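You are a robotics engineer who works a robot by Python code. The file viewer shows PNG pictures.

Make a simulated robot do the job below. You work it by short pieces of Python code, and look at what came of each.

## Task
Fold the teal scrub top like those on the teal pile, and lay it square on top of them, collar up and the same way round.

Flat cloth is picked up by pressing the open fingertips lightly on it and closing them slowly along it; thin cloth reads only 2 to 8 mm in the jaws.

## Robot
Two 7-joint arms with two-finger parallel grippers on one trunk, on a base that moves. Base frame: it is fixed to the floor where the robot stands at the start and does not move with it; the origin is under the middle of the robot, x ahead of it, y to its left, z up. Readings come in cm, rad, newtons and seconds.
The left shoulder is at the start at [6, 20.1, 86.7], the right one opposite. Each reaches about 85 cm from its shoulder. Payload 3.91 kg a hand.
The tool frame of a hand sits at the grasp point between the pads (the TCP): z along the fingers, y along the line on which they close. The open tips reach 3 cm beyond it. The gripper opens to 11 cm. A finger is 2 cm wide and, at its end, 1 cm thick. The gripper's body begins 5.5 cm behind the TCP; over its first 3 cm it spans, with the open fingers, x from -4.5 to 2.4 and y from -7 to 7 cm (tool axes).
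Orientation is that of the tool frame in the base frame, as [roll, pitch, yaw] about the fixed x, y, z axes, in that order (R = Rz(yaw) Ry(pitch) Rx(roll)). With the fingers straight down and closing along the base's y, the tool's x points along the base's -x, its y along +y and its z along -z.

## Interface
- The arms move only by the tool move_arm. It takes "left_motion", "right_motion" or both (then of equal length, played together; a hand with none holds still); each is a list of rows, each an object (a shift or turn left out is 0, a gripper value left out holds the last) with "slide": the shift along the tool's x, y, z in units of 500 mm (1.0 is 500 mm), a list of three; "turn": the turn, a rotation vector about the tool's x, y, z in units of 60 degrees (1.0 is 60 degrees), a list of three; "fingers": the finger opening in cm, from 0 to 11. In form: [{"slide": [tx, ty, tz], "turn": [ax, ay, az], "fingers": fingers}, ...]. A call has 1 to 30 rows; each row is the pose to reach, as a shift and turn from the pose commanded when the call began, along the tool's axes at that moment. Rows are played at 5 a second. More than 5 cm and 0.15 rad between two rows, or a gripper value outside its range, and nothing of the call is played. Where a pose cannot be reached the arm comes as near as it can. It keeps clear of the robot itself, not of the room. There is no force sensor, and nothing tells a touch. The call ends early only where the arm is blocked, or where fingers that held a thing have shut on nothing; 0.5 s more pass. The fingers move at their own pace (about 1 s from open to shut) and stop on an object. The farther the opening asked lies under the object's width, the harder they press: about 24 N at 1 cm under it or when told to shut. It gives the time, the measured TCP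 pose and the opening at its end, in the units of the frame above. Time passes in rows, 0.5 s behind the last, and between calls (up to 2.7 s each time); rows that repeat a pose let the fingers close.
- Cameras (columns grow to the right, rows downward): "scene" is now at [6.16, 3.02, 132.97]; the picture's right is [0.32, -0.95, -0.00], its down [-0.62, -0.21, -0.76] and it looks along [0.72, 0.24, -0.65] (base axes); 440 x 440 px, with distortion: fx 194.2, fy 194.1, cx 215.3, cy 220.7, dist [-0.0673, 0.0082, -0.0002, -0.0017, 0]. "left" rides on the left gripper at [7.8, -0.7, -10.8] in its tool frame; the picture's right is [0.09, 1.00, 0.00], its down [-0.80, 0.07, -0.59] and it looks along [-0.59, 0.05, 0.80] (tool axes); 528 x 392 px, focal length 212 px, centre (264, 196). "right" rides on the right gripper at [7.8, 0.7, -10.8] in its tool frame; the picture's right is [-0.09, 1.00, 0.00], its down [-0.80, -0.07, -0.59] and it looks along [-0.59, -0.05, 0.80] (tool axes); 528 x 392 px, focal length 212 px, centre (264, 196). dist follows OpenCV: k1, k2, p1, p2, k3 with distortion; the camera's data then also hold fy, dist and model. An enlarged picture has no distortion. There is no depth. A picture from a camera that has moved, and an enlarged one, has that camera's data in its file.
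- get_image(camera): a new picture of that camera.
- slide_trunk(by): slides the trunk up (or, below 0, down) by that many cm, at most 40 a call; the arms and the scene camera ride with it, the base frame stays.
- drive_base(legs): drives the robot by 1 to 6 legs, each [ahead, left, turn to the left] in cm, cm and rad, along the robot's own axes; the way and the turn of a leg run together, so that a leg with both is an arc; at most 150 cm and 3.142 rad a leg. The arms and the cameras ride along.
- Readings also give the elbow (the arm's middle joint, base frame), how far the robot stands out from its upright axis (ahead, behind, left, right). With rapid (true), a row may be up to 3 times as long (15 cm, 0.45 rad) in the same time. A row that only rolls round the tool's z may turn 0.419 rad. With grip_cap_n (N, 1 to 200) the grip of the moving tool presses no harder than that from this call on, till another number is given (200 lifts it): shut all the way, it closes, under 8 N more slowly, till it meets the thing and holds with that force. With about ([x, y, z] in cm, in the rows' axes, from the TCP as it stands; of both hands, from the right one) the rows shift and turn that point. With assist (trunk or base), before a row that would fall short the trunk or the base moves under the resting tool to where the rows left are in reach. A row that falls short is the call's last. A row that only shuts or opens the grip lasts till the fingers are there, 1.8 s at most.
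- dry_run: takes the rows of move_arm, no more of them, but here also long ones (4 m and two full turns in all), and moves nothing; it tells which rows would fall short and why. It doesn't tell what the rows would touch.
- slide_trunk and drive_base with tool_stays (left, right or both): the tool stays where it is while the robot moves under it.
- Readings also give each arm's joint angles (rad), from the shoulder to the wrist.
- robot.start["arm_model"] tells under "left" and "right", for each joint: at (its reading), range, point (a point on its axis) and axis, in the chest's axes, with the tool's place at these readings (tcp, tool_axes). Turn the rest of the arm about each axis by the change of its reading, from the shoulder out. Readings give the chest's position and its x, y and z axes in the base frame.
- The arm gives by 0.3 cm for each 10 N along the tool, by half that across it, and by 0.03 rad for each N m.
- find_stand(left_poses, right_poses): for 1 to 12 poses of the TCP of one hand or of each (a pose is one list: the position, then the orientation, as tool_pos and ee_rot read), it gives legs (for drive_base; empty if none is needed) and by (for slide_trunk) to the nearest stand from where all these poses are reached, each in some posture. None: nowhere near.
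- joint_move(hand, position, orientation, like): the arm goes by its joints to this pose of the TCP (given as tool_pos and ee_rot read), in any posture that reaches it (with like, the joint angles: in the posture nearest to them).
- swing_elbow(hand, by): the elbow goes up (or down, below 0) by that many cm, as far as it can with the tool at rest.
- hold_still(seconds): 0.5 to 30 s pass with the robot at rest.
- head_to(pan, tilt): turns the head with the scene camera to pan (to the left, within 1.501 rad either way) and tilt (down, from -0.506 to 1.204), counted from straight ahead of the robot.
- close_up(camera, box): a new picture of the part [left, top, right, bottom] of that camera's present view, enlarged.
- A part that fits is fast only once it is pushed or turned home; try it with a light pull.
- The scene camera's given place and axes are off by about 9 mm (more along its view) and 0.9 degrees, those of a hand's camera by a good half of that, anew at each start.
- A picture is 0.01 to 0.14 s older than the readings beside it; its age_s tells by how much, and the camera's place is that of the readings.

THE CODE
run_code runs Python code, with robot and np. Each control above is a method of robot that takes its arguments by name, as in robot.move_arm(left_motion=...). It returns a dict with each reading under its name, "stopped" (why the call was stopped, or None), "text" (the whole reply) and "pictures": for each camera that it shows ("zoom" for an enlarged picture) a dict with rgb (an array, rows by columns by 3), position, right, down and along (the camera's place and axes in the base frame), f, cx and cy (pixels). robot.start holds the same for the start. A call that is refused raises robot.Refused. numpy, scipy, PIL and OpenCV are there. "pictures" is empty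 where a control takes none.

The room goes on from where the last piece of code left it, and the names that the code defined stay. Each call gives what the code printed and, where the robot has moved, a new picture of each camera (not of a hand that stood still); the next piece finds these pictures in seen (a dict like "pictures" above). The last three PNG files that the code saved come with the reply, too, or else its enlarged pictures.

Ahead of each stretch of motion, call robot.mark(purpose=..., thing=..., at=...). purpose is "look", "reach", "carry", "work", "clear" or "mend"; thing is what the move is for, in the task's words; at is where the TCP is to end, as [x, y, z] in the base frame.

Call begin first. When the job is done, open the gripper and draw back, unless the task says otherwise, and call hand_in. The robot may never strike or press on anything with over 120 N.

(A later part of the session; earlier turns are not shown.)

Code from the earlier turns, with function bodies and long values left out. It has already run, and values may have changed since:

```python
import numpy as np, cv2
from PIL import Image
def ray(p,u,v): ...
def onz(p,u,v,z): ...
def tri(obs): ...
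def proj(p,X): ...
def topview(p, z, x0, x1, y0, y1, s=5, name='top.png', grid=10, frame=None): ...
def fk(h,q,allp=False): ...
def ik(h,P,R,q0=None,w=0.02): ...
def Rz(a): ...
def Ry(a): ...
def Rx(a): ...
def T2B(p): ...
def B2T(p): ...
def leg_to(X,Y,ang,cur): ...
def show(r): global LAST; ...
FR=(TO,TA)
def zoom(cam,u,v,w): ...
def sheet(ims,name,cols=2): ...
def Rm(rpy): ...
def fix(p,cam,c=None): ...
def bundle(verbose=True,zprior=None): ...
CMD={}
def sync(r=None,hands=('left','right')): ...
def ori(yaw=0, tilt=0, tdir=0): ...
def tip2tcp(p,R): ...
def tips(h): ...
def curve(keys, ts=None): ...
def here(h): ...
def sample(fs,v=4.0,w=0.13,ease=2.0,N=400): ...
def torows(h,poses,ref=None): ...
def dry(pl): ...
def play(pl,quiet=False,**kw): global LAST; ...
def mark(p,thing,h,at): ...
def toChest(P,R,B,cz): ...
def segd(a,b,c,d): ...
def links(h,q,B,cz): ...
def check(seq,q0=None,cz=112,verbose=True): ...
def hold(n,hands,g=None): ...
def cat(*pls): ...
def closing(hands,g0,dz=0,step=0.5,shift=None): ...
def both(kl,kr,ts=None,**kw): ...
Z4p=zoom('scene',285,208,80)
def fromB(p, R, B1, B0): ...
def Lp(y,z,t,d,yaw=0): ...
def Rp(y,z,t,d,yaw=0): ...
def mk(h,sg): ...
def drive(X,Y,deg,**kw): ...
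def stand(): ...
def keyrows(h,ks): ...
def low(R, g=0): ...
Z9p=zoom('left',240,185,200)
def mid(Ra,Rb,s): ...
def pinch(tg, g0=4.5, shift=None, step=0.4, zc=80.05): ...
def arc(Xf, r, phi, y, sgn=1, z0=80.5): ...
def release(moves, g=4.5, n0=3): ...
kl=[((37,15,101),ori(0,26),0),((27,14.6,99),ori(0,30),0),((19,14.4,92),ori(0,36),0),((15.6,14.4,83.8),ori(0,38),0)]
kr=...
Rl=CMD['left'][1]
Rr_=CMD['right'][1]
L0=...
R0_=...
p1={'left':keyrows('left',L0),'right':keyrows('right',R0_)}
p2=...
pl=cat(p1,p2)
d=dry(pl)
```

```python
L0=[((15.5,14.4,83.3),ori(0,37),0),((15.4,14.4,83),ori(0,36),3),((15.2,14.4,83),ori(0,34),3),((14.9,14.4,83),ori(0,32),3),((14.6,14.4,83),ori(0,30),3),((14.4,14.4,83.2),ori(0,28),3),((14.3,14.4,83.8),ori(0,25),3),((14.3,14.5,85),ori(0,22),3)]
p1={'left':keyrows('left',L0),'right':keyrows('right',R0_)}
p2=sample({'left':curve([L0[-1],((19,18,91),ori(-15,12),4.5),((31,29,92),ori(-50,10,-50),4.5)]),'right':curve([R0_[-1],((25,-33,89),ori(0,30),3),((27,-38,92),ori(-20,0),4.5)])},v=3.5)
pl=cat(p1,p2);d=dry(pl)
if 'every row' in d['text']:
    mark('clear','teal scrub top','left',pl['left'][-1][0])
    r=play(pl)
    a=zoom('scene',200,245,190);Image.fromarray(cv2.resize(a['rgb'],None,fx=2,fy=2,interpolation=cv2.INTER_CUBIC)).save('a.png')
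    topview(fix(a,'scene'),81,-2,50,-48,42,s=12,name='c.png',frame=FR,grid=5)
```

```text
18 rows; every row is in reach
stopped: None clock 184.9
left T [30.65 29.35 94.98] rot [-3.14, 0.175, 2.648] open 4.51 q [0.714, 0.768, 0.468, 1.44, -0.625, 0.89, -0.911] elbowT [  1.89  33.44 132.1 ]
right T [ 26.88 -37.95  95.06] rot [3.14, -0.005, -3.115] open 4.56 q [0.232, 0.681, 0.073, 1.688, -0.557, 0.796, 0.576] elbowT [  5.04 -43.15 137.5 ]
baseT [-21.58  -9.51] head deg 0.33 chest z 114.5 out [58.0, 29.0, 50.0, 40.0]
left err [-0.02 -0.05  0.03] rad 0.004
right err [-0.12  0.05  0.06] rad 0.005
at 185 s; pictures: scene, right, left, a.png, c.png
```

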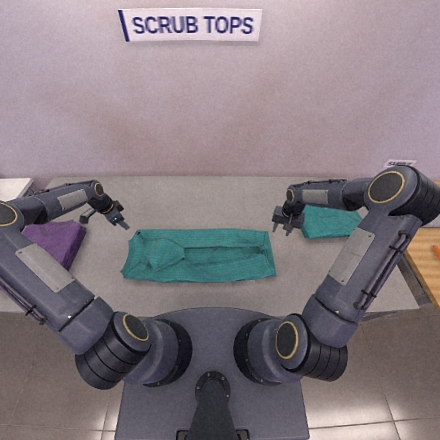

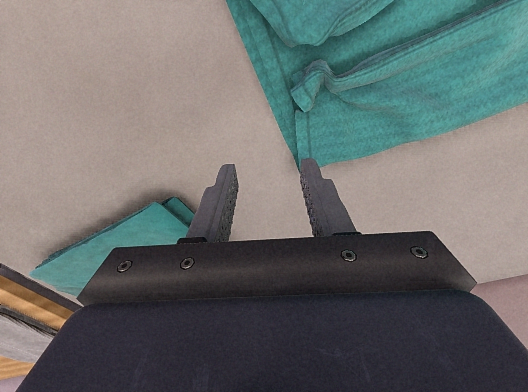

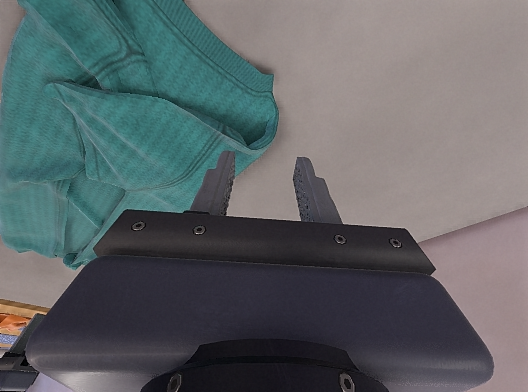

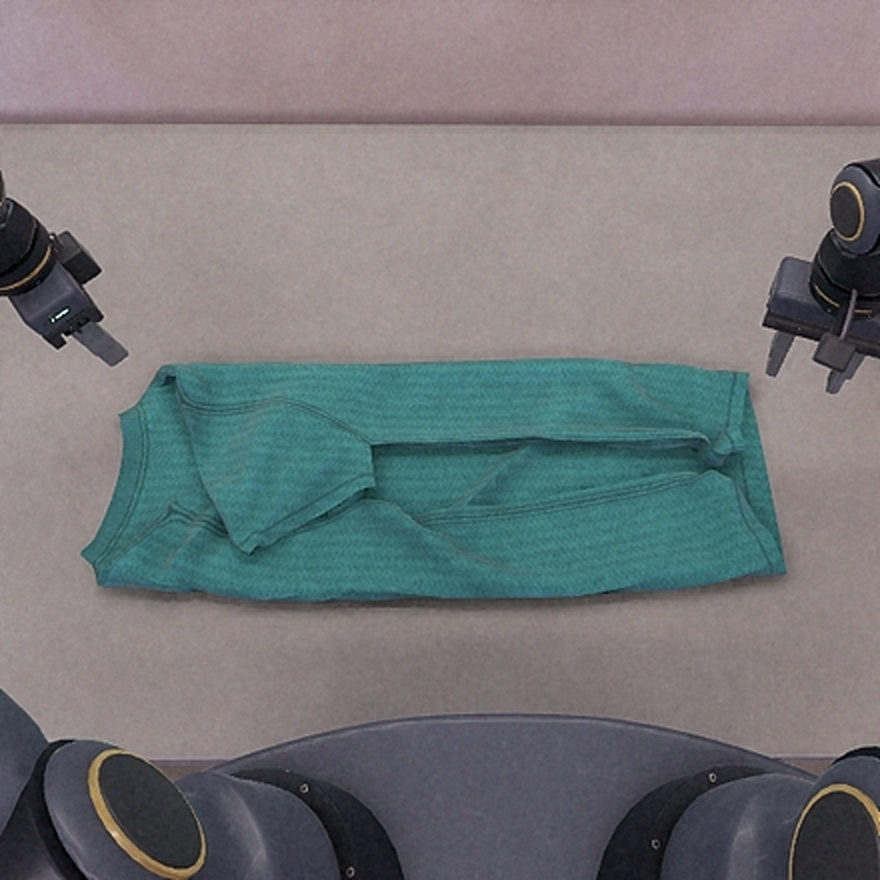

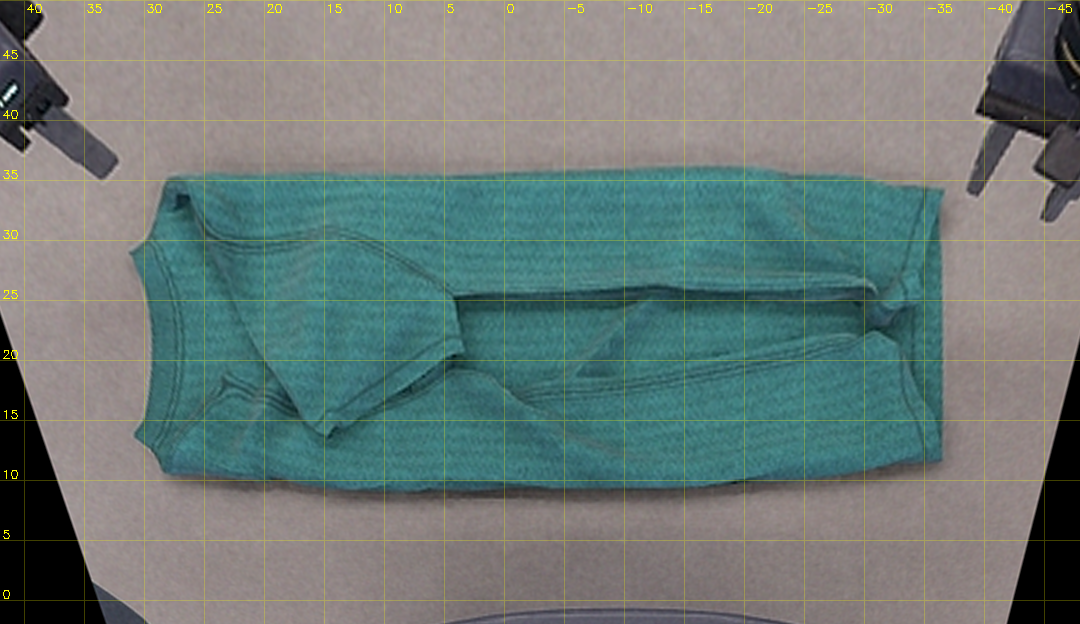

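```python
S14=dict(seen)
def Pf(x,y,z,t,lean=0): # closing along X, fingers toward -Y by t (toward +Y if t<0); lean: fingers also toward +X
    return ((x,y,z),Ry(-lean)@ori(-90,t,-90))
for B in [(-22,30,-40),(-22,36,-40),(-22,34,-30),(-24,36,-35)]:
    print()
    Bq=(B[0],B[1]-42,B[2])
    seq=[(B,{'left':Pf(34,26.2,86,35),'right':Pf(12,26.7,86,35)}),(B,{'left':Pf(32.3,26.2,80.6,35),'right':Pf(13.7,26.7,80.6,35)}),
         (B,{'left':Pf(32.3,19,94.5,0),'right':Pf(13.7,19,94.5,0)}),(Bq,{'left':Pf(32.3,-28,89,-25),'right':Pf(13.7,-28,89,-25)}),(Bq,{'left':Pf(32.3,-33,83.5,-48),'right':Pf(13.7,-33,83.5,-48)})]
    q0={'left':np.array([0.3,0.9,0.1,1.5,-0.5,0.5,-0.3]),'right':np.array([-0.3,0.9,0,1.7,-0.3,0.5,0.8])}
    check(seq,q0,cz=114.4)
```

```text
B[-22  30 -40] | l [34. 26. 86.] e0.0/0.00 el1.83 m0.82(j4) elb[ 22.  60. 126.] | r [12. 27. 86.] e0.0/0.00 el1.26 m0.54(j2) elb[ -8.  33. 128.] gap -4.0
B[-22  30 -40] | l [32. 26. 81.] e0.0/0.00 el1.83 m0.82(j4) elb[ 23.  59. 122.] | r [14. 27. 81.] e0.0/0.00 el1.12 m0.39(j2) elb[ -6.  33. 123.] gap -4.0
B[-22  30 -40] | l [32. 19. 94.] e0.0/0.00 el1.68 m0.97(j4) elb[ 22.  43. 135.] | r [14. 19. 94.] e0.0/0.00 el1.61 m1.04(j4) elb[ -8.  13. 140.] gap -0.4
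B[-22 -12 -40] | l [ 32. -28.  89.] e0.0/0.00 el1.25 m0.60(j6) elb[ 24. -13. 127.] | r [ 14. -28.  89.] e0.0/0.00 el1.62 m0.98(j2) elb[ -6. -45. 133.] gap -0.4
B[-22 -12 -40] | l [ 32. -33.  84.] e0.0/0.00 el0.35 m0.09(j6) elb[ 18. -26. 111.] | r [ 14. -33.  84.] e0.0/0.00 el1.36 m0.72(j2) elb[ -8. -55. 122.] gap -0.4

B[-22  36 -40] | l [34. 26. 86.] e0.0/0.00 el1.80 m0.85(j4) elb[ 24.  61. 126.] | r [12. 27. 86.] e0.0/0.00 el1.42 m0.59(j2) elb[ -8.  37. 129.] gap -1.0
B[-22  36 -40] | l [32. 26. 81.] e0.0/0.00 el1.80 m0.85(j4) elb[ 26.  60. 123.] | r [14. 27. 81.] e0.0/0.00 el1.29 m0.44(j2) elb[ -6.  37. 124.] gap -1.3
B[-22  36 -40] | l [32. 19. 94.] e0.0/0.00 el1.54 m0.99(j6) elb[ 23.  44. 134.] | r [14. 19. 94.] e0.0/0.00 el1.64 m1.01(j4) elb[ -8.  16. 140.] gap -0.4
B[-22  -6 -40] | l [ 32. -28.  89.] e0.0/0.00 el0.99 m0.52(j6) elb[ 22. -12. 125.] | r [ 14. -28.  89.] e0.0/0.00 el1.57 m1.00(j2) elb[ -7. -41. 133.] gap -0.4
B[-22  -6 -40] | l [ 32. -33.  84.] e2.1/0.10 el0.06 m0.03(j4) elb[ 14. -22. 108.] | r [ 14. -33.  84.] e0.0/0.00 el1.23 m0.73(j2) elb[ -8. -50. 122.] gap -1.4

B[-22  34 -30] | l [34. 26. 86.] e0.0/0.00 el1.71 m0.95(j4) elb[ 23.  61. 125.] | r [12. 27. 86.] e0.0/0.00 el1.48 m0.61(j2) elb[ -7.  36. 130.] gap 1.2
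B[-22  34 -30] | l [32. 26. 81.] e0.0/0.00 el1.71 m0.94(j4) elb[ 24.  61. 121.] | r [14. 27. 81.] e0.0/0.00 el1.35 m0.46(j2) elb[ -5.  37. 125.] gap -0.4
B[-22  34 -30] | l [32. 19. 94.] e0.0/0.00 el1.43 m0.95(j6) elb[ 21.  44. 133.] | r [14. 19. 94.] e0.0/0.00 el1.77 m0.88(j4) elb[ -7.  15. 141.] gap -0.4
B[-22  -8 -30] | l [ 32. -28.  89.] e0.0/0.00 el0.84 m0.47(j6) elb[ 20. -13. 123.] | r [ 14. -28.  89.] e0.0/0.00 el1.74 m0.91(j4) elb[ -5. -43. 135.] gap -0.4
B[-22  -8 -30] | l [ 32. -33.  84.] e3.0/0.15 el0.06 m0.03(j4) elb[ 12. -21. 109.] | r [ 14. -33.  84.] e0.0/0.00 el1.45 m0.86(j2) elb[ -6. -53. 124.] gap -1.4

B[-24  36 -35] | l [34. 26. 86.] e0.0/0.00 el1.67 m0.98(j4) elb[ 22.  61. 125.] | r [12. 27. 86.] e0.0/0.00 el1.39 m0.59(j2) elb[ -8.  37. 129.] gap 1.5
B[-24  36 -35] | l [32. 26. 81.] e0.0/0.00 el1.67 m0.97(j2) elb[ 23.  61. 121.] | r [14. 27. 81.] e0.0/0.00 el1.26 m0.43(j2) elb[ -6.  37. 124.] gap -0.4
B[-24  36 -35] | l [32. 19. 94.] e0.0/0.00 el1.38 m0.93(j6) elb[ 20.  44. 133.] | r [14. 19. 94.] e0.0/0.00 el1.63 m1.03(j4) elb[ -8.  16. 140.] gap -0.4
B[-24  -6 -35] | l [ 32. -28.  89.] e0.0/0.00 el0.76 m0.44(j6) elb[ 19. -13. 122.] | r [ 14. -28.  89.] e0.0/0.00 el1.56 m1.03(j2) elb[ -7. -41. 133.] gap -0.4
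B[-24  -6 -35] | l [ 32. -33.  84.] e3.5/0.17 el0.06 m0.03(j4) elb[ 12. -20. 109.] | r [ 14. -33.  84.] e0.0/0.00 el1.24 m0.76(j2) elb[ -8. -50. 122.] gap -1.3
at 185 s; pictures: none, as the robot has not moved
```

```python
mark('reach','teal scrub top (shoulder corners)','left',(34,27.7,88))
r=drive(-24,37,-32)
kl=[((37,31,90),mid(CMD['left'][1],Pf(0,0,0,30)[1],.6),4.5),(*Pf(34,26.4,85.5,30),4.5)]
kr=[((9,12,92),mid(CMD['right'][1],Pf(0,0,0,30)[1],.6),4.5),(*Pf(12,26.8,85.5,30),4.5)]
pl=both(kl,kr,v=4)
ex={'left':keyrows('left',[(*Pf(34,26.4,80.6,30),4.5),(*Pf(32.3,26.4,80.6,30),0),(*Pf(32.3,22,87,20),0),(*Pf(32.3,17,93.5,5),0)]),
    'right':keyrows('right',[(*Pf(12,26.8,80.6,30),4.5),(*Pf(13.7,26.8,80.6,30),0),(*Pf(13.7,22,87,20),0),(*Pf(13.7,17,93.5,5),0)])}
d=dry(cat(pl,ex))
```

```text
stopped: None clock 187.8
left T [41.03 40.81 95.  ] rot [-3.14, 0.173, 2.079] open 4.51 q [0.714, 0.768, 0.468, 1.44, -0.625, 0.89, -0.909] elbowT [ 19.07  59.88 132.1 ]
right T [  1.64 -13.89  95.02] rot [3.14, -0.005, 2.599] open 4.56 q [0.232, 0.681, 0.073, 1.686, -0.557, 0.796, 0.576] elbowT [-19.54  -6.49 137.5 ]
baseT [-24.15  36.26] head deg -32.04 chest z 114.5 out [58.0, 29.0, 50.0, 40.0]
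18 rows; every row is in reach
at 188 s; pictures: scene, right, left
```

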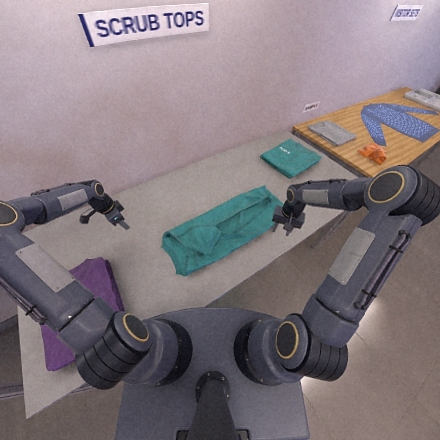

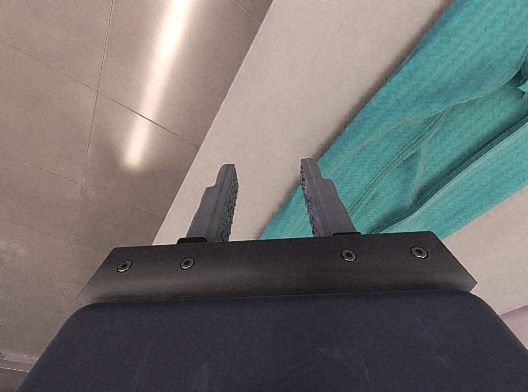

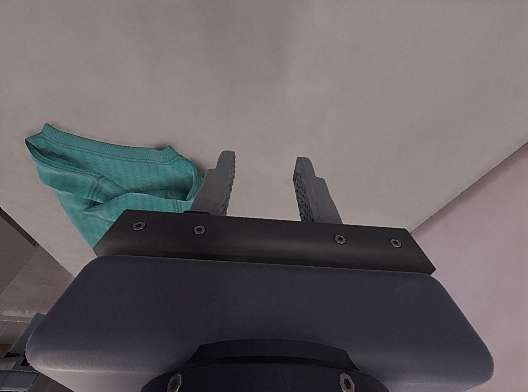

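```python
S15=dict(seen);Z15=zoom('scene',290,157,74)
r=play(pl)
Za=zoom('left',264,130,330);Zc=zoom('right',264,130,330)
sheet([cv2.resize(Za['rgb'],None,fx=1.4,fy=1.4,interpolation=cv2.INTER_CUBIC),cv2.resize(Zc['rgb'],None,fx=1.4,fy=1.4,interpolation=cv2.INTER_CUBIC)],'a.png')
sheet([topview(fix(Za,'left'),81.2,24,42,14,36,s=28,name=None,frame=FR,grid=2),topview(fix(Zc,'right'),81.2,4,22,14,36,s=28,name=None,frame=FR,grid=2)],'b.png')
```

```text
stopped: None clock 191.6
left T [34.05 28.02 88.1 ] rot [-3.14, 0.52, 1.948] open 4.51 q [0.719, 0.97, 0.565, 1.635, -0.602, 0.468, -0.958] elbowT [ 22.29  59.04 126.2 ]
right T [12.03 28.28 88.12] rot [3.138, 0.527, 1.944] open 4.56 q [-1.147, 1.36, -0.204, 1.485, -0.532, 0.948, 2.457] elbowT [ -4.43  30.77 131.5 ]
baseT [-24.14  36.28] head deg -32.04 chest z 114.48 out [58.0, 29.0, 52.0, 29.0]
left err [0.05 0.12 0.  ] rad 0.004
right err [ 0.03 -0.02  0.02] rad 0.005
at 192 s; pictures: scene, right, left, a.png, b.png
```

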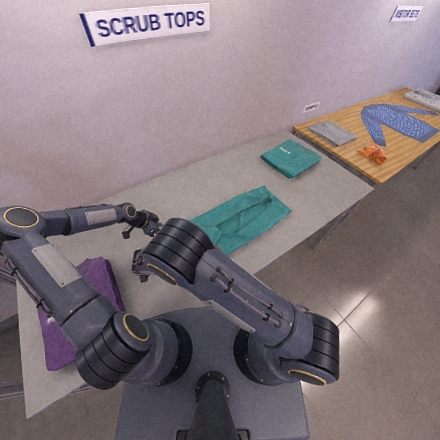

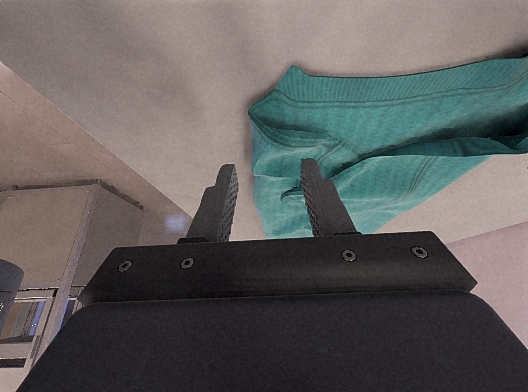

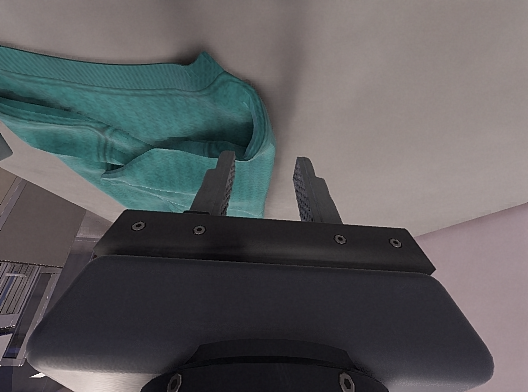

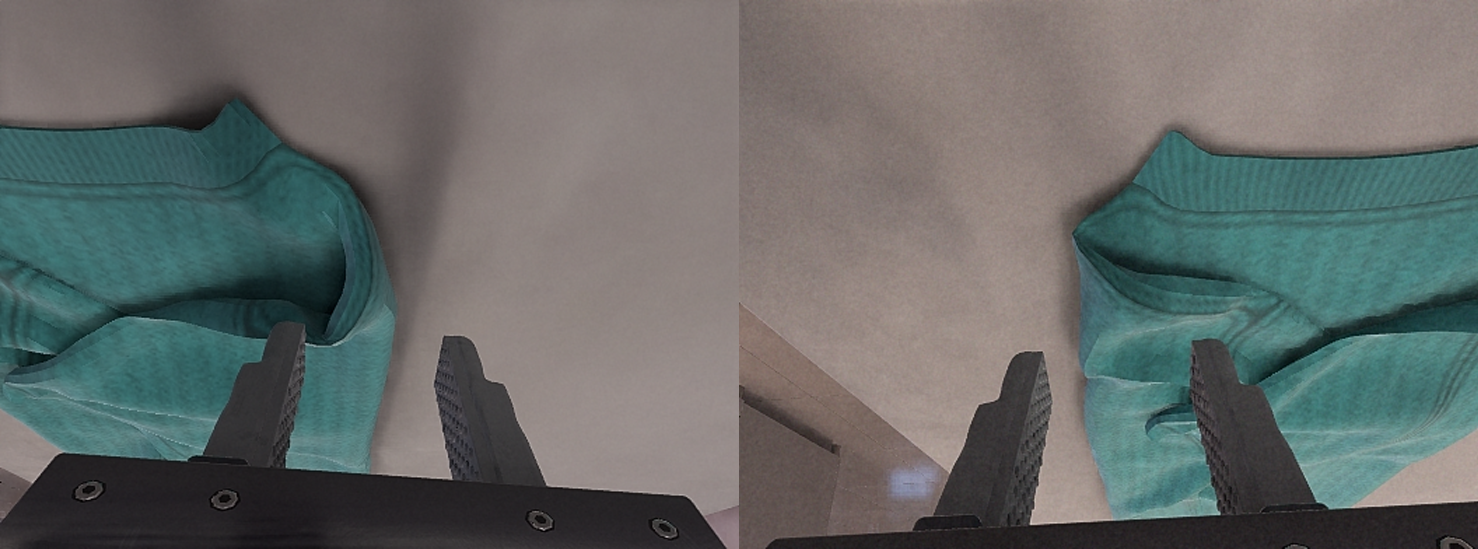

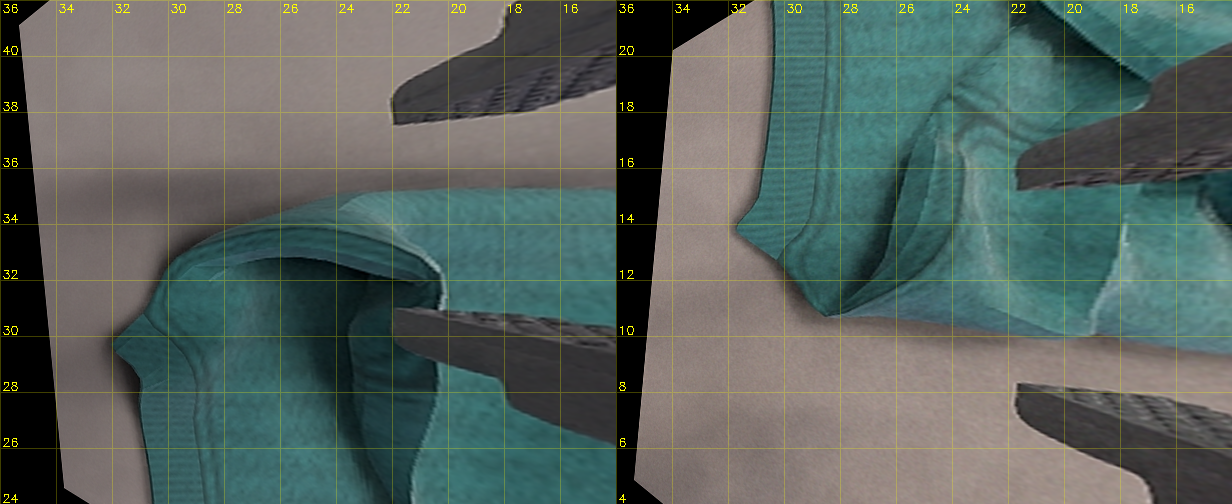

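```python
mark('reach','teal scrub top (shoulder corners)','left',(33.5,28.4,83.3))
r=pinch({'left':(33.5,26.9,80.15),'right':(12.1,26.6,80.2)},shift={'left':(-1.4,0,0),'right':(1.4,0,0)})
a=zoom('left',262,160,240);b=zoom('right',268,165,240);sheet([a['rgb'],b['rgb']],'a.png')
```

```text
left press [0.05 0.13 0.09]
right press [-0.01  0.02  0.1 ]
stopped: None clock 195.6
left T [32.15 28.51 83.32] rot [-3.14, 0.524, 1.949] open 0.41 q [0.721, 1.051, 0.49, 1.665, -0.644, 0.342, -0.96] elbowT [ 23.28  58.54 123.7 ]
right T [13.5  28.13 83.37] rot [-3.14, 0.529, 1.946] open 0.53 q [-1.115, 1.497, -0.22, 1.374, -0.529, 0.916, 2.454] elbowT [ -2.43  31.48 127.2 ]
baseT [-24.14  36.28] head deg -32.04 chest z 114.49 out [56.0, 29.0, 52.0, 29.0]
left err [0.05 0.11 0.11] rad 0.003
right err [-0.    0.03  0.11] rad 0.006
at 196 s; pictures: scene, right, left, a.png
```

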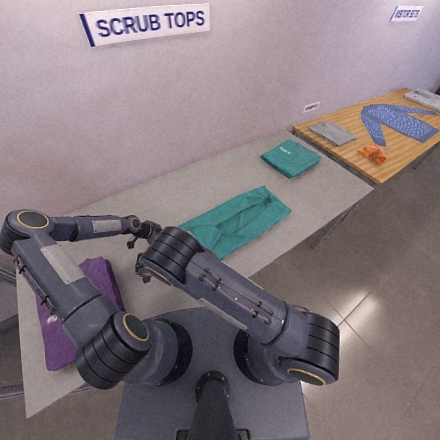

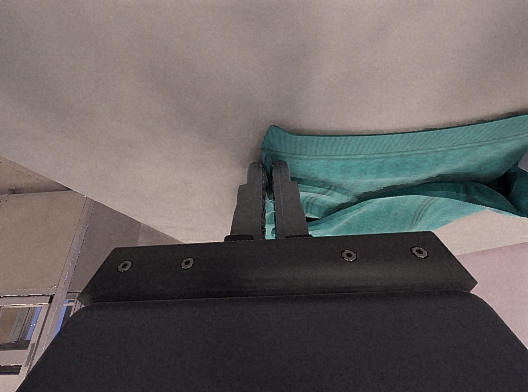

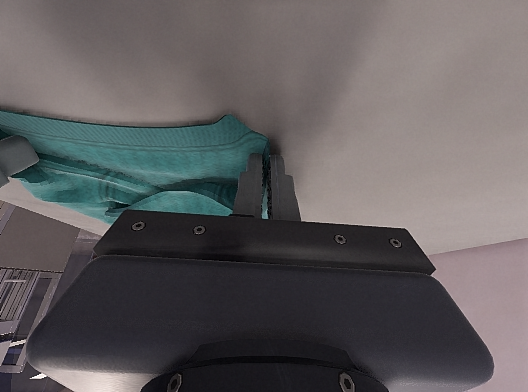

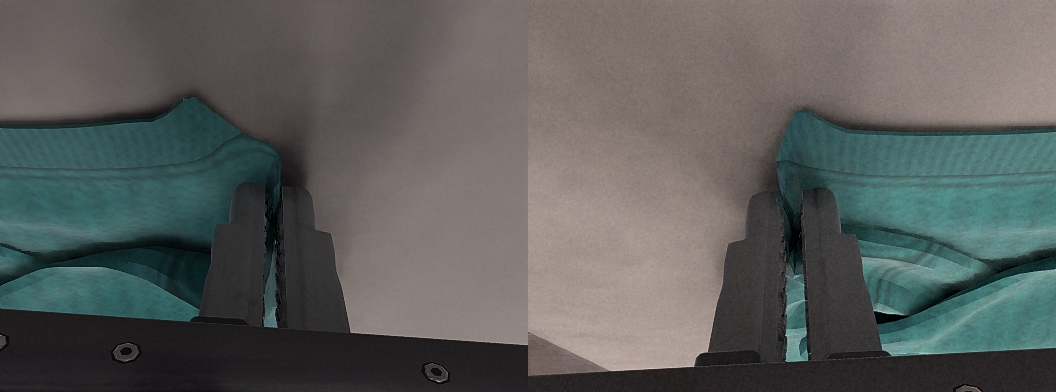

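```python
XL,XR=32.1,13.5
K=[(25,84.5,20),(21.5,89.5,2),(17,93.5,-20)]
pl=both([(*Pf(XL,y+.15,z,t),0) for y,z,t in K],[(*Pf(XR,y-.15,z,t),0) for y,z,t in K],v=2.4,w=.1,ease=2.5)
d=dry(pl)
if 'every row' in d['text']:
    mark('work','teal scrub top (fold the collar half over)','left',(XL,-36.7,85.5))
    r=play(pl)
    a=zoom('scene',215,235,170);Image.fromarray(cv2.resize(a['rgb'],None,fx=2,fy=2,interpolation=cv2.INTER_CUBIC)).save('a.png')
```

```text
12 rows; every row is in reach
stopped: None clock 198.8
left T [32.14 16.16 96.32] rot [-3.138, -0.349, 1.948] open 0.38 q [-0.161, 1.161, 0.138, 0.986, -0.693, 1.443, -0.478] elbowT [ 17.61  33.8  128.9 ]
right T [13.51 15.78 96.29] rot [3.14, -0.351, 1.95] open 0.48 q [-0.202, 0.904, 0.257, 1.672, -0.253, 0.789, 1.614] elbowT [ -8.88   0.38 135.9 ]
baseT [-24.14  36.28] head deg -32.04 chest z 114.47 out [68.0, 29.0, 29.0, 29.0]
left err [0.04 0.03 0.  ] rad 0.005
right err [ 0.01 -0.05 -0.03] rad 0.004
at 199 s; pictures: scene, right, left, a.png
```

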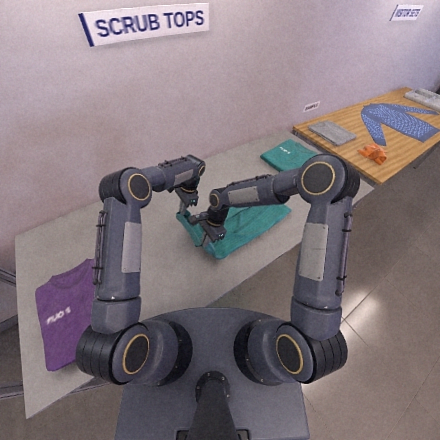

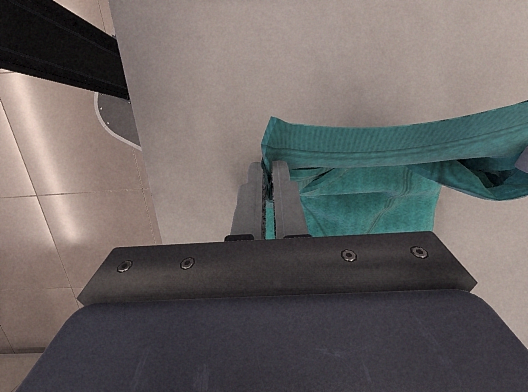

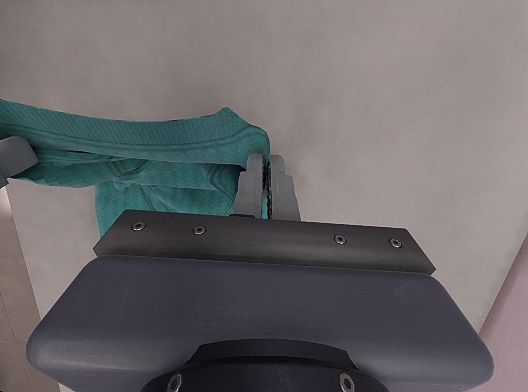

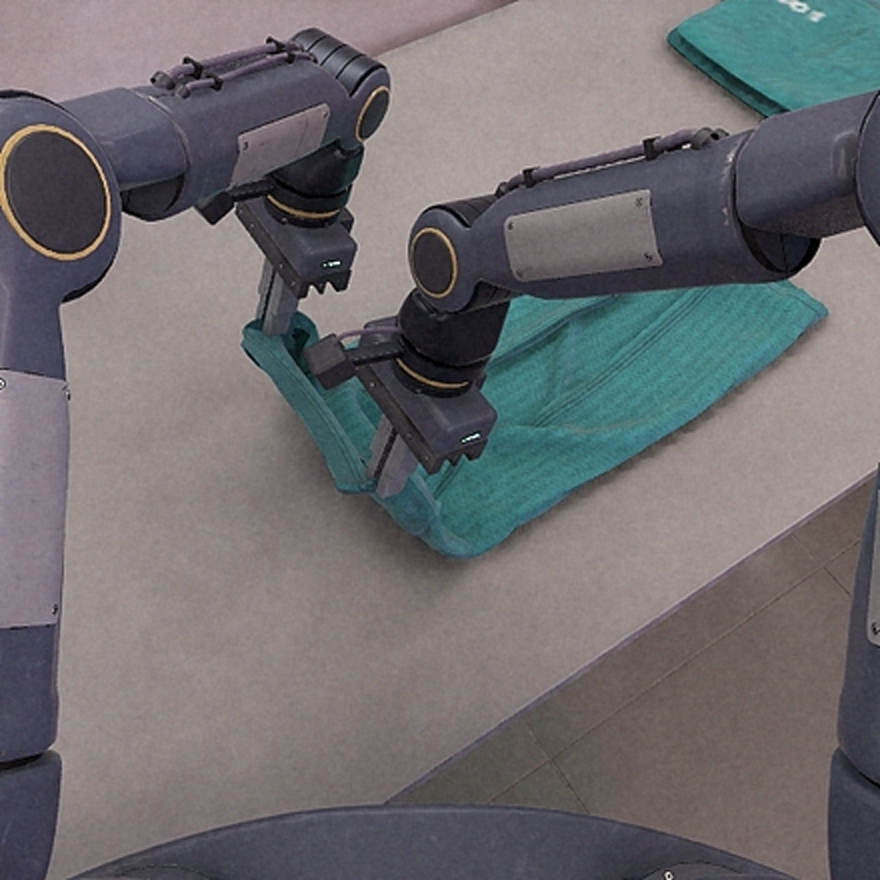

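```python
for h in ('left','right'): CMD[h][2]=0
b=stand()
r=drive(b[0],b[1]-37,b[2]);print(tips('left'),tips('right'))
a=zoom('scene',200,245,170);Image.fromarray(cv2.resize(a['rgb'],None,fx=2,fy=2,interpolation=cv2.INTER_CUBIC)).save('a.png')
topview(fix(a,'scene'),81,-2,50,-48,22,s=12,name='c.png',frame=FR,grid=5)
```

```text
stopped: None clock 201.7
left T [ 31.42 -20.51  96.32] rot [3.138, -0.347, 1.944] open 0.29 q [-0.162, 1.155, 0.136, 0.998, -0.696, 1.435, -0.473] elbowT [ 16.95  -2.81 129.  ]
right T [ 12.84 -20.83  96.27] rot [3.14, -0.351, 1.946] open 0.48 q [-0.204, 0.906, 0.257, 1.672, -0.253, 0.789, 1.614] elbowT [ -9.6  -36.09 135.9 ]
baseT [-24.97   0.01] head deg -32.73 chest z 114.47 out [68.0, 29.0, 29.0, 29.0]
[ 31.43 -19.49  93.5 ] [ 12.84 -19.8   93.45]
at 202 s; pictures: scene, right, left, a.png, c.png
```

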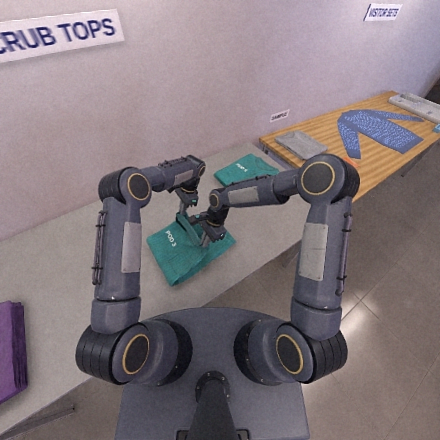

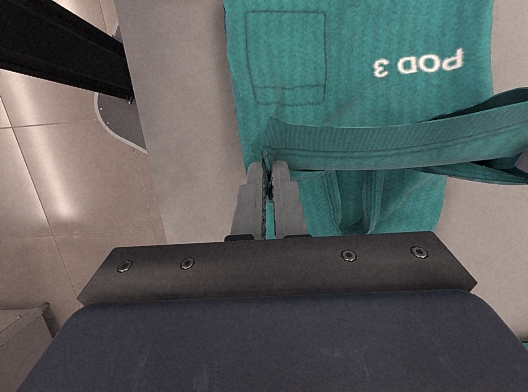

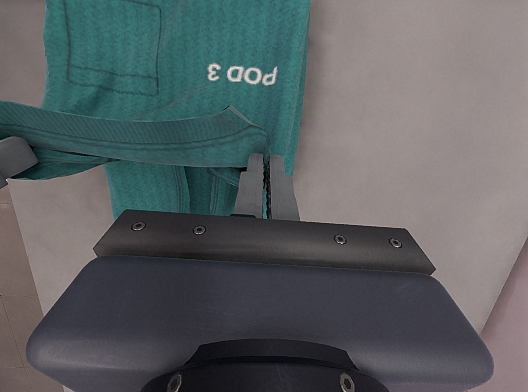

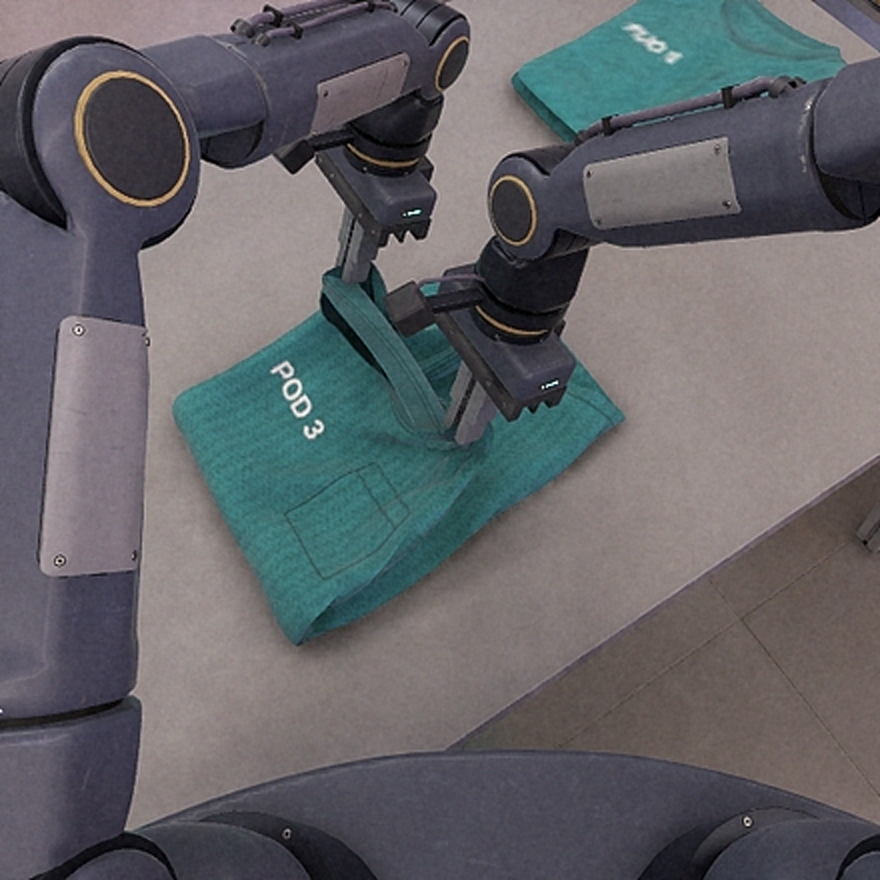

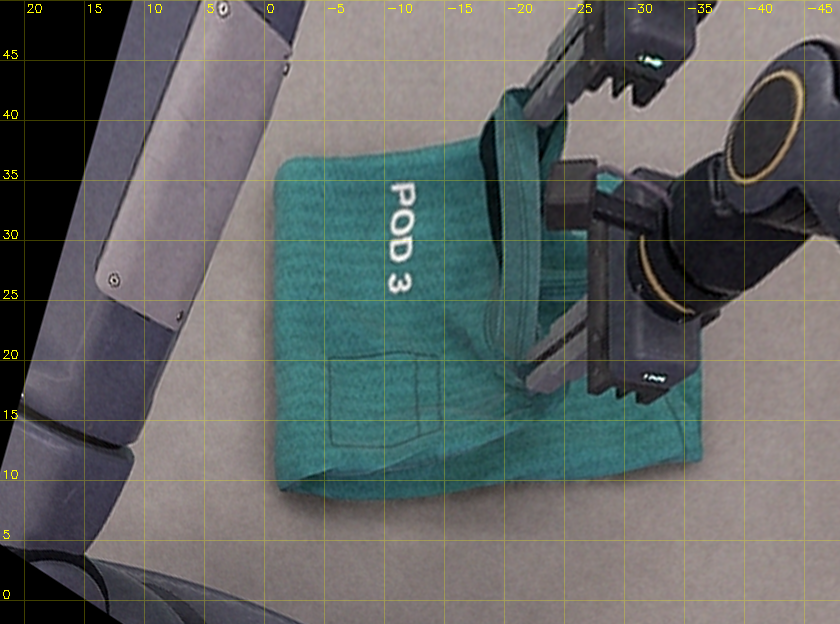

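```python
B3=(-22.5,-21,-34)
K=[(-24.5,90,-32),(-30,86.5,-46),(-34,83.8,-56)]
seq=[(B3,{h:here(h)[:2] for h in ('left','right')})]+[(B3,{'left':Pf(XL,y+.15,z,t),'right':Pf(XR,y-.15,z,t)}) for y,z,t in K]+[(B3,{'left':Pf(XL,-40,83,-56),'right':Pf(XR,-40,83,-56)})]
q=check(seq,cz=114.45)
```

```text
B[-22. -21. -34.] | l [ 31. -19.  93.] e0.0/0.00 el1.71 m0.94(j4) elb[ 18. -10. 138.] | r [ 13. -20.  93.] e0.0/0.00 el1.67 m0.99(j4) elb[ -4. -44. 137.] gap -0.4
B[-22. -21. -34.] | l [ 32. -24.  90.] e0.0/0.00 el1.46 m0.74(j6) elb[ 20. -19. 132.] | r [ 14. -25.  90.] e0.0/0.00 el1.71 m0.92(j2) elb[ -2. -53. 131.] gap -0.4
B[-22. -21. -34.] | l [ 32. -30.  86.] e0.0/0.00 el1.06 m0.45(j6) elb[ 20. -27. 124.] | r [ 14. -30.  86.] e0.0/0.00 el1.64 m0.76(j2) elb[ -5. -63. 122.] gap -0.4
B[-22. -21. -34.] | l [ 32. -34.  84.] e0.0/0.00 el0.58 m0.17(j6) elb[ 17. -32. 114.] | r [ 14. -34.  84.] e0.0/0.00 el1.50 m0.62(j2) elb[ -7. -67. 116.] gap -0.4
B[-22. -21. -34.] | l [ 32. -40.  83.] e1.1/0.06 el0.10 m0.03(j6) elb[ 12. -35. 107.] | r [ 14. -40.  83.] e0.0/0.00 el1.40 m0.63(j2) elb[ -9. -69. 115.] gap -1.2
at 202 s; pictures: none, as the robot has not moved
```

```python
mark('work','teal scrub top (fold the collar half over)','left',(XL,-36.5,85.5))
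r=drive(-21.8,-26,-33,tool_stays='both');print(tips('left'),tips('right'))
if not r['stopped']:
    pl=both([(*Pf(XL,y+.15,z,t),0) for y,z,t in K],[(*Pf(XR,y-.15,z,t),0) for y,z,t in K],v=2.2,w=.1,ease=2.5)
    d=dry(pl)
    if 'every row' in d['text']:
        r=play(pl)
        a=zoom('scene',170,245,140);Image.fromarray(cv2.resize(a['rgb'],None,fx=2,fy=2,interpolation=cv2.INTER_CUBIC)).save('a.png')
        topview(fix(a,'scene'),81.5,-2,50,-48,10,s=14,name='c.png',frame=FR,grid=5)
```

```text
stopped: None clock 207.6
left T [ 31.21 -20.08  96.28] rot [3.138, -0.346, 1.946] open 0.29 q [0.168, 0.611, 0.005, 1.84, -0.834, 0.984, -0.552] elbowT [ 17.18 -12.03 139.4 ]
right T [ 12.71 -20.51  96.26] rot [3.142, -0.349, 1.946] open 0.48 q [-0.812, 1.075, 0.236, 1.655, -0.164, 0.581, 2.121] elbowT [ -2.21 -44.91 137.  ]
baseT [-21.85 -26.06] head deg -32.44 chest z 114.49 out [51.0, 29.0, 40.0, 30.0]
[ 31.22 -19.06  93.46] [ 12.7  -19.49  93.44]
12 rows; every row is in reach
stopped: None clock 210.4
left T [ 32.03 -36.4   85.52] rot [3.133, -0.977, 1.955] open 0.29 q [-0.185, 1.504, -0.099, 0.927, -0.819, 1.681, -0.4] elbowT [ 19.53 -34.46 118.8 ]
right T [ 13.4  -36.76  85.45] rot [3.138, -0.981, 1.948] open 0.48 q [0.255, 1.463, 0.613, 1.623, -0.209, 0.642, 1.293] elbowT [ -4.88 -71.59 115.1 ]
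baseT [-21.86 -26.05] head deg -32.44 chest z 114.55 out [66.0, 29.0, 29.0, 37.0]
left err [-0.07 -0.06  0.04] rad 0.005
right err [-0.1  -0.12 -0.03] rad 0.004
at 211 s; pictures: scene, right, left, a.png, c.png
```

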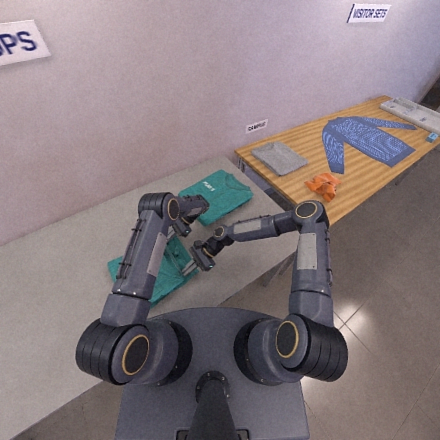

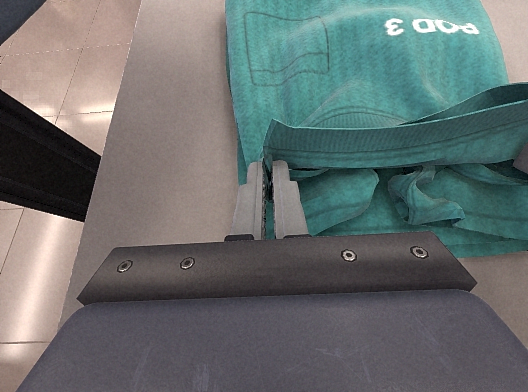

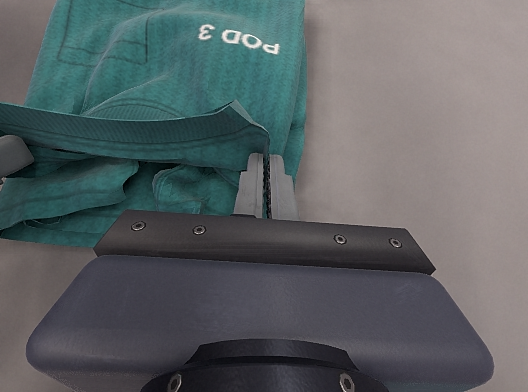

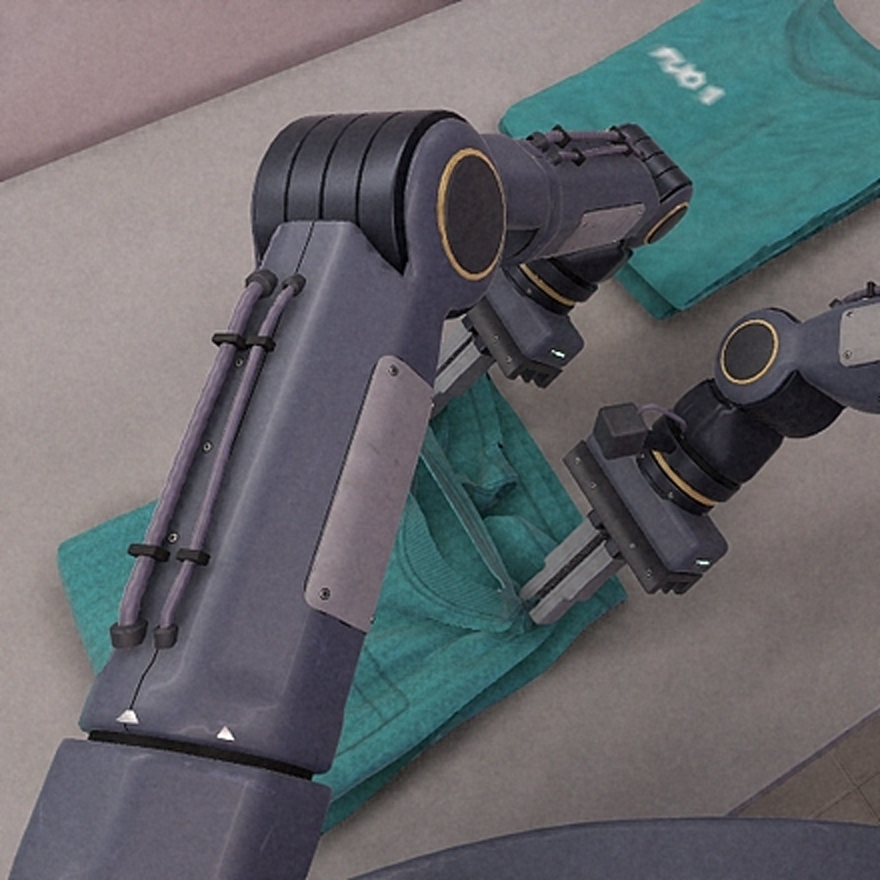

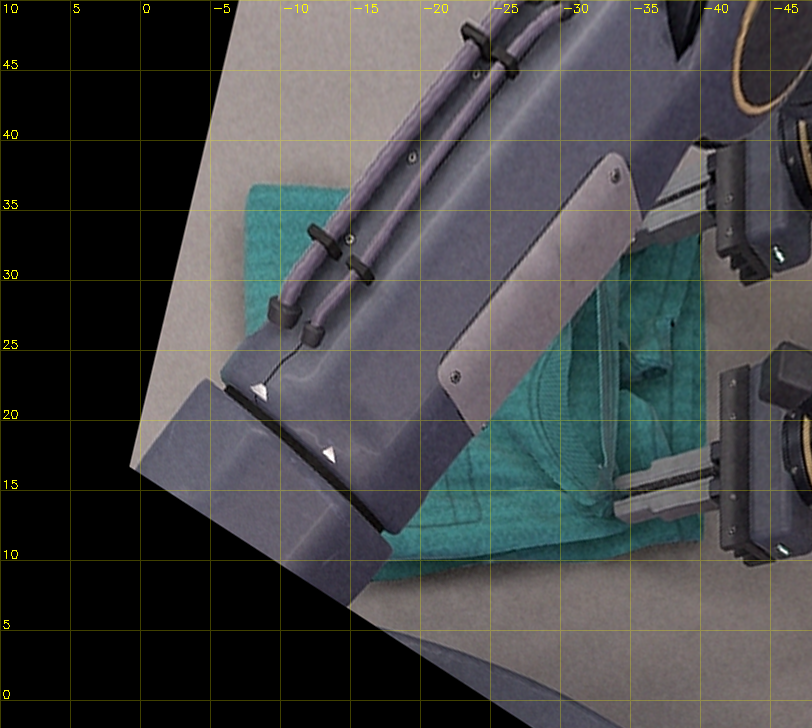

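```python
for h in ('left','right'): CMD[h][2]=0
RW=[(-34.6,83.4,0),(-35.0,83.1,1.6),(-35.5,83,1.6),(-36.3,83,1.6),(-37.3,83,1.6),(-38.4,83,1.6),(-39.4,83.1,1.6),(-40.2,83.5,2.5),(-40.6,84.8,3.5)]
L0=[(*Pf(XL,y+.15,z,-56+max(0,i-5)*2),g) for i,(y,z,g) in enumerate(RW)];R0_=[(*Pf(XR,y-.15,z,-56+max(0,i-5)*2),g) for i,(y,z,g) in enumerate(RW)]
p1={'left':keyrows('left',L0),'right':keyrows('right',R0_)}
p2=sample({'left':curve([L0[-1],(*Pf(33.5,-40,90,-35),5),(*Pf(34.5,-38,91,-15),5)]),'right':curve([R0_[-1],(*Pf(12.5,-40,90,-35),5),(*Pf(11.5,-38,91,-15),5)])},v=3)
pl=cat(p1,p2);d=dry(pl)
if 'every row' in d['text']:
    mark('clear','teal scrub top','left',pl['left'][-1][0])
    r=play(pl)
    a=zoom('scene',170,245,140);Image.fromarray(cv2.resize(a['rgb'],None,fx=2,fy=2,interpolation=cv2.INTER_CUBIC)).save('a.png')
    L=robot.get_image(camera='left')['pictures']['left'];Rr=robot.get_image(camera='right')['pictures']['right']
    sheet([topview(fix(L,'left'),81.5,4,42,-50,-16,s=17,name=None,frame=FR,grid=2),topview(fix(Rr,'right'),81.5,4,42,-50,-16,s=17,name=None,frame=FR,grid=2)],'b.png')
```

```text
16 rows; every row is in reach
stopped: None clock 214.6
left T [ 34.44 -38.84  93.94] rot [3.141, -0.267, 1.944] open 5.09 q [-0.023, 0.984, 0.122, 1.339, -0.719, 1.173, -0.469] elbowT [ 21.12 -22.51 132.3 ]
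right T [ 11.48 -38.84  93.91] rot [3.136, -0.263, 1.948] open 5.11 q [-0.417, 0.922, 0.222, 1.873, -0.387, 0.576, 1.943] elbowT [ -4.85 -56.77 137.4 ]
baseT [-21.86 -26.06] head deg -32.44 chest z 114.44 out [63.0, 29.0, 33.0, 29.0]
left err [-0.06 -0.06  0.04] rad 0.006
right err [-0.02 -0.06  0.01] rad 0.006
at 215 s; pictures: scene, right, left, a.png, b.png
```

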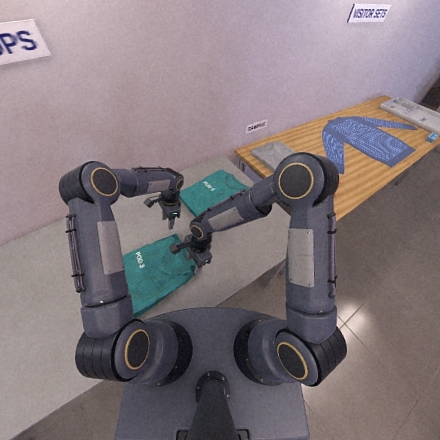

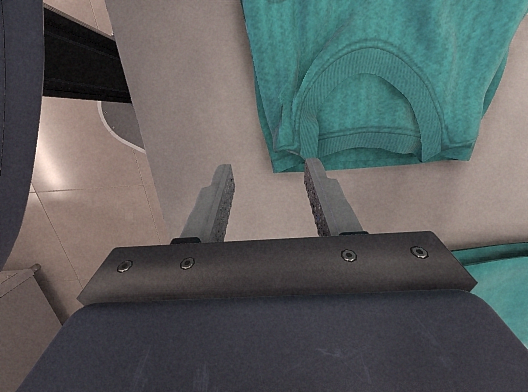

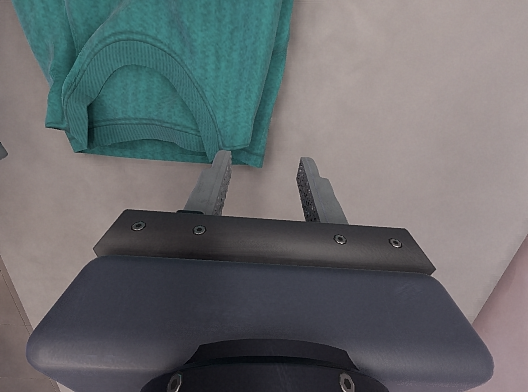

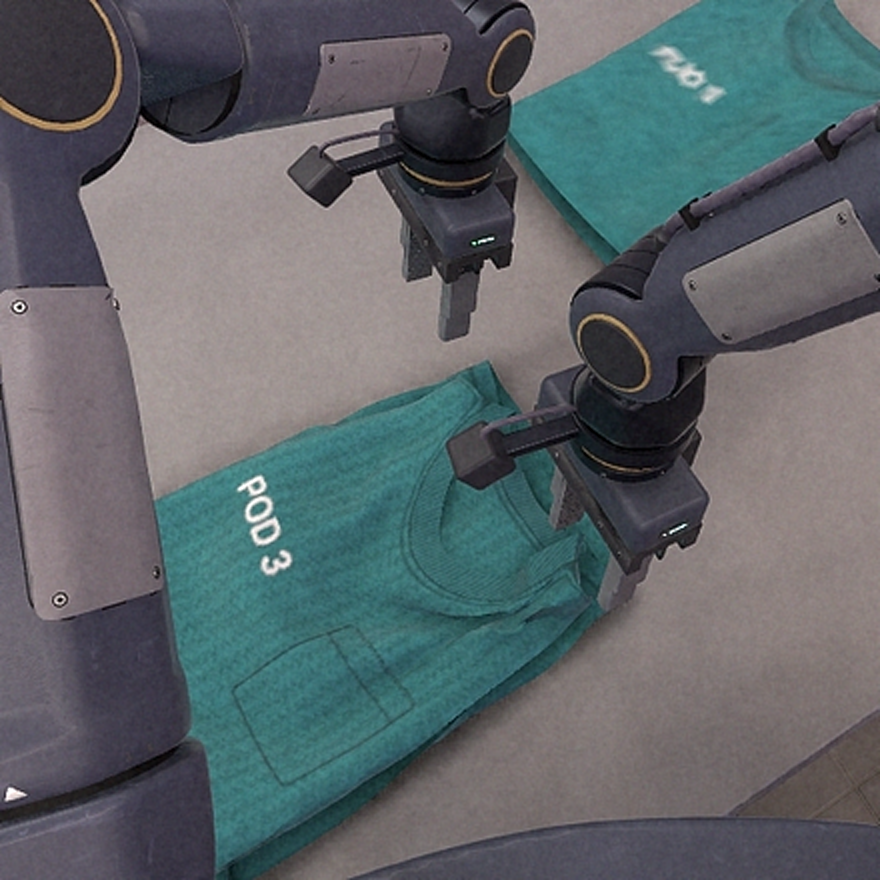

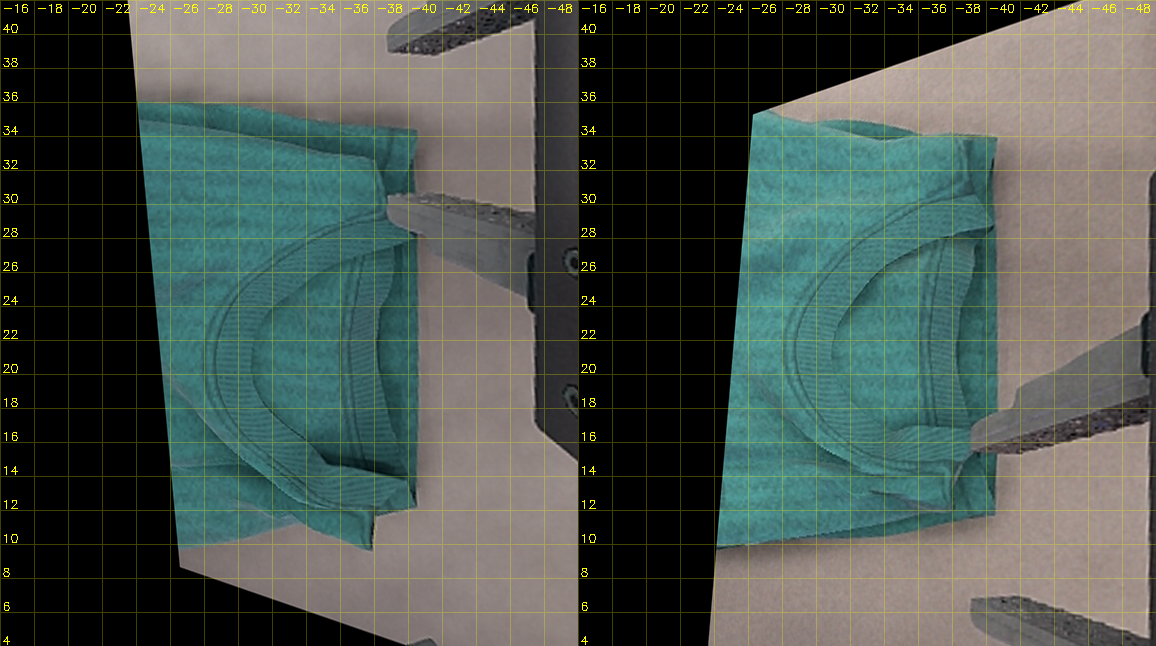

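```python
S16=dict(seen)
Z16=zoom('scene',218,195,80);Z16r=zoom('right',480,290,96)
sheet([cv2.resize(z['rgb'],None,fx=1.5,fy=1.5,interpolation=cv2.INTER_CUBIC) for z in (Z4p,Z15,Z16,Z9p)],'a.png')
```

```text
at 215 s; pictures: a.png
```

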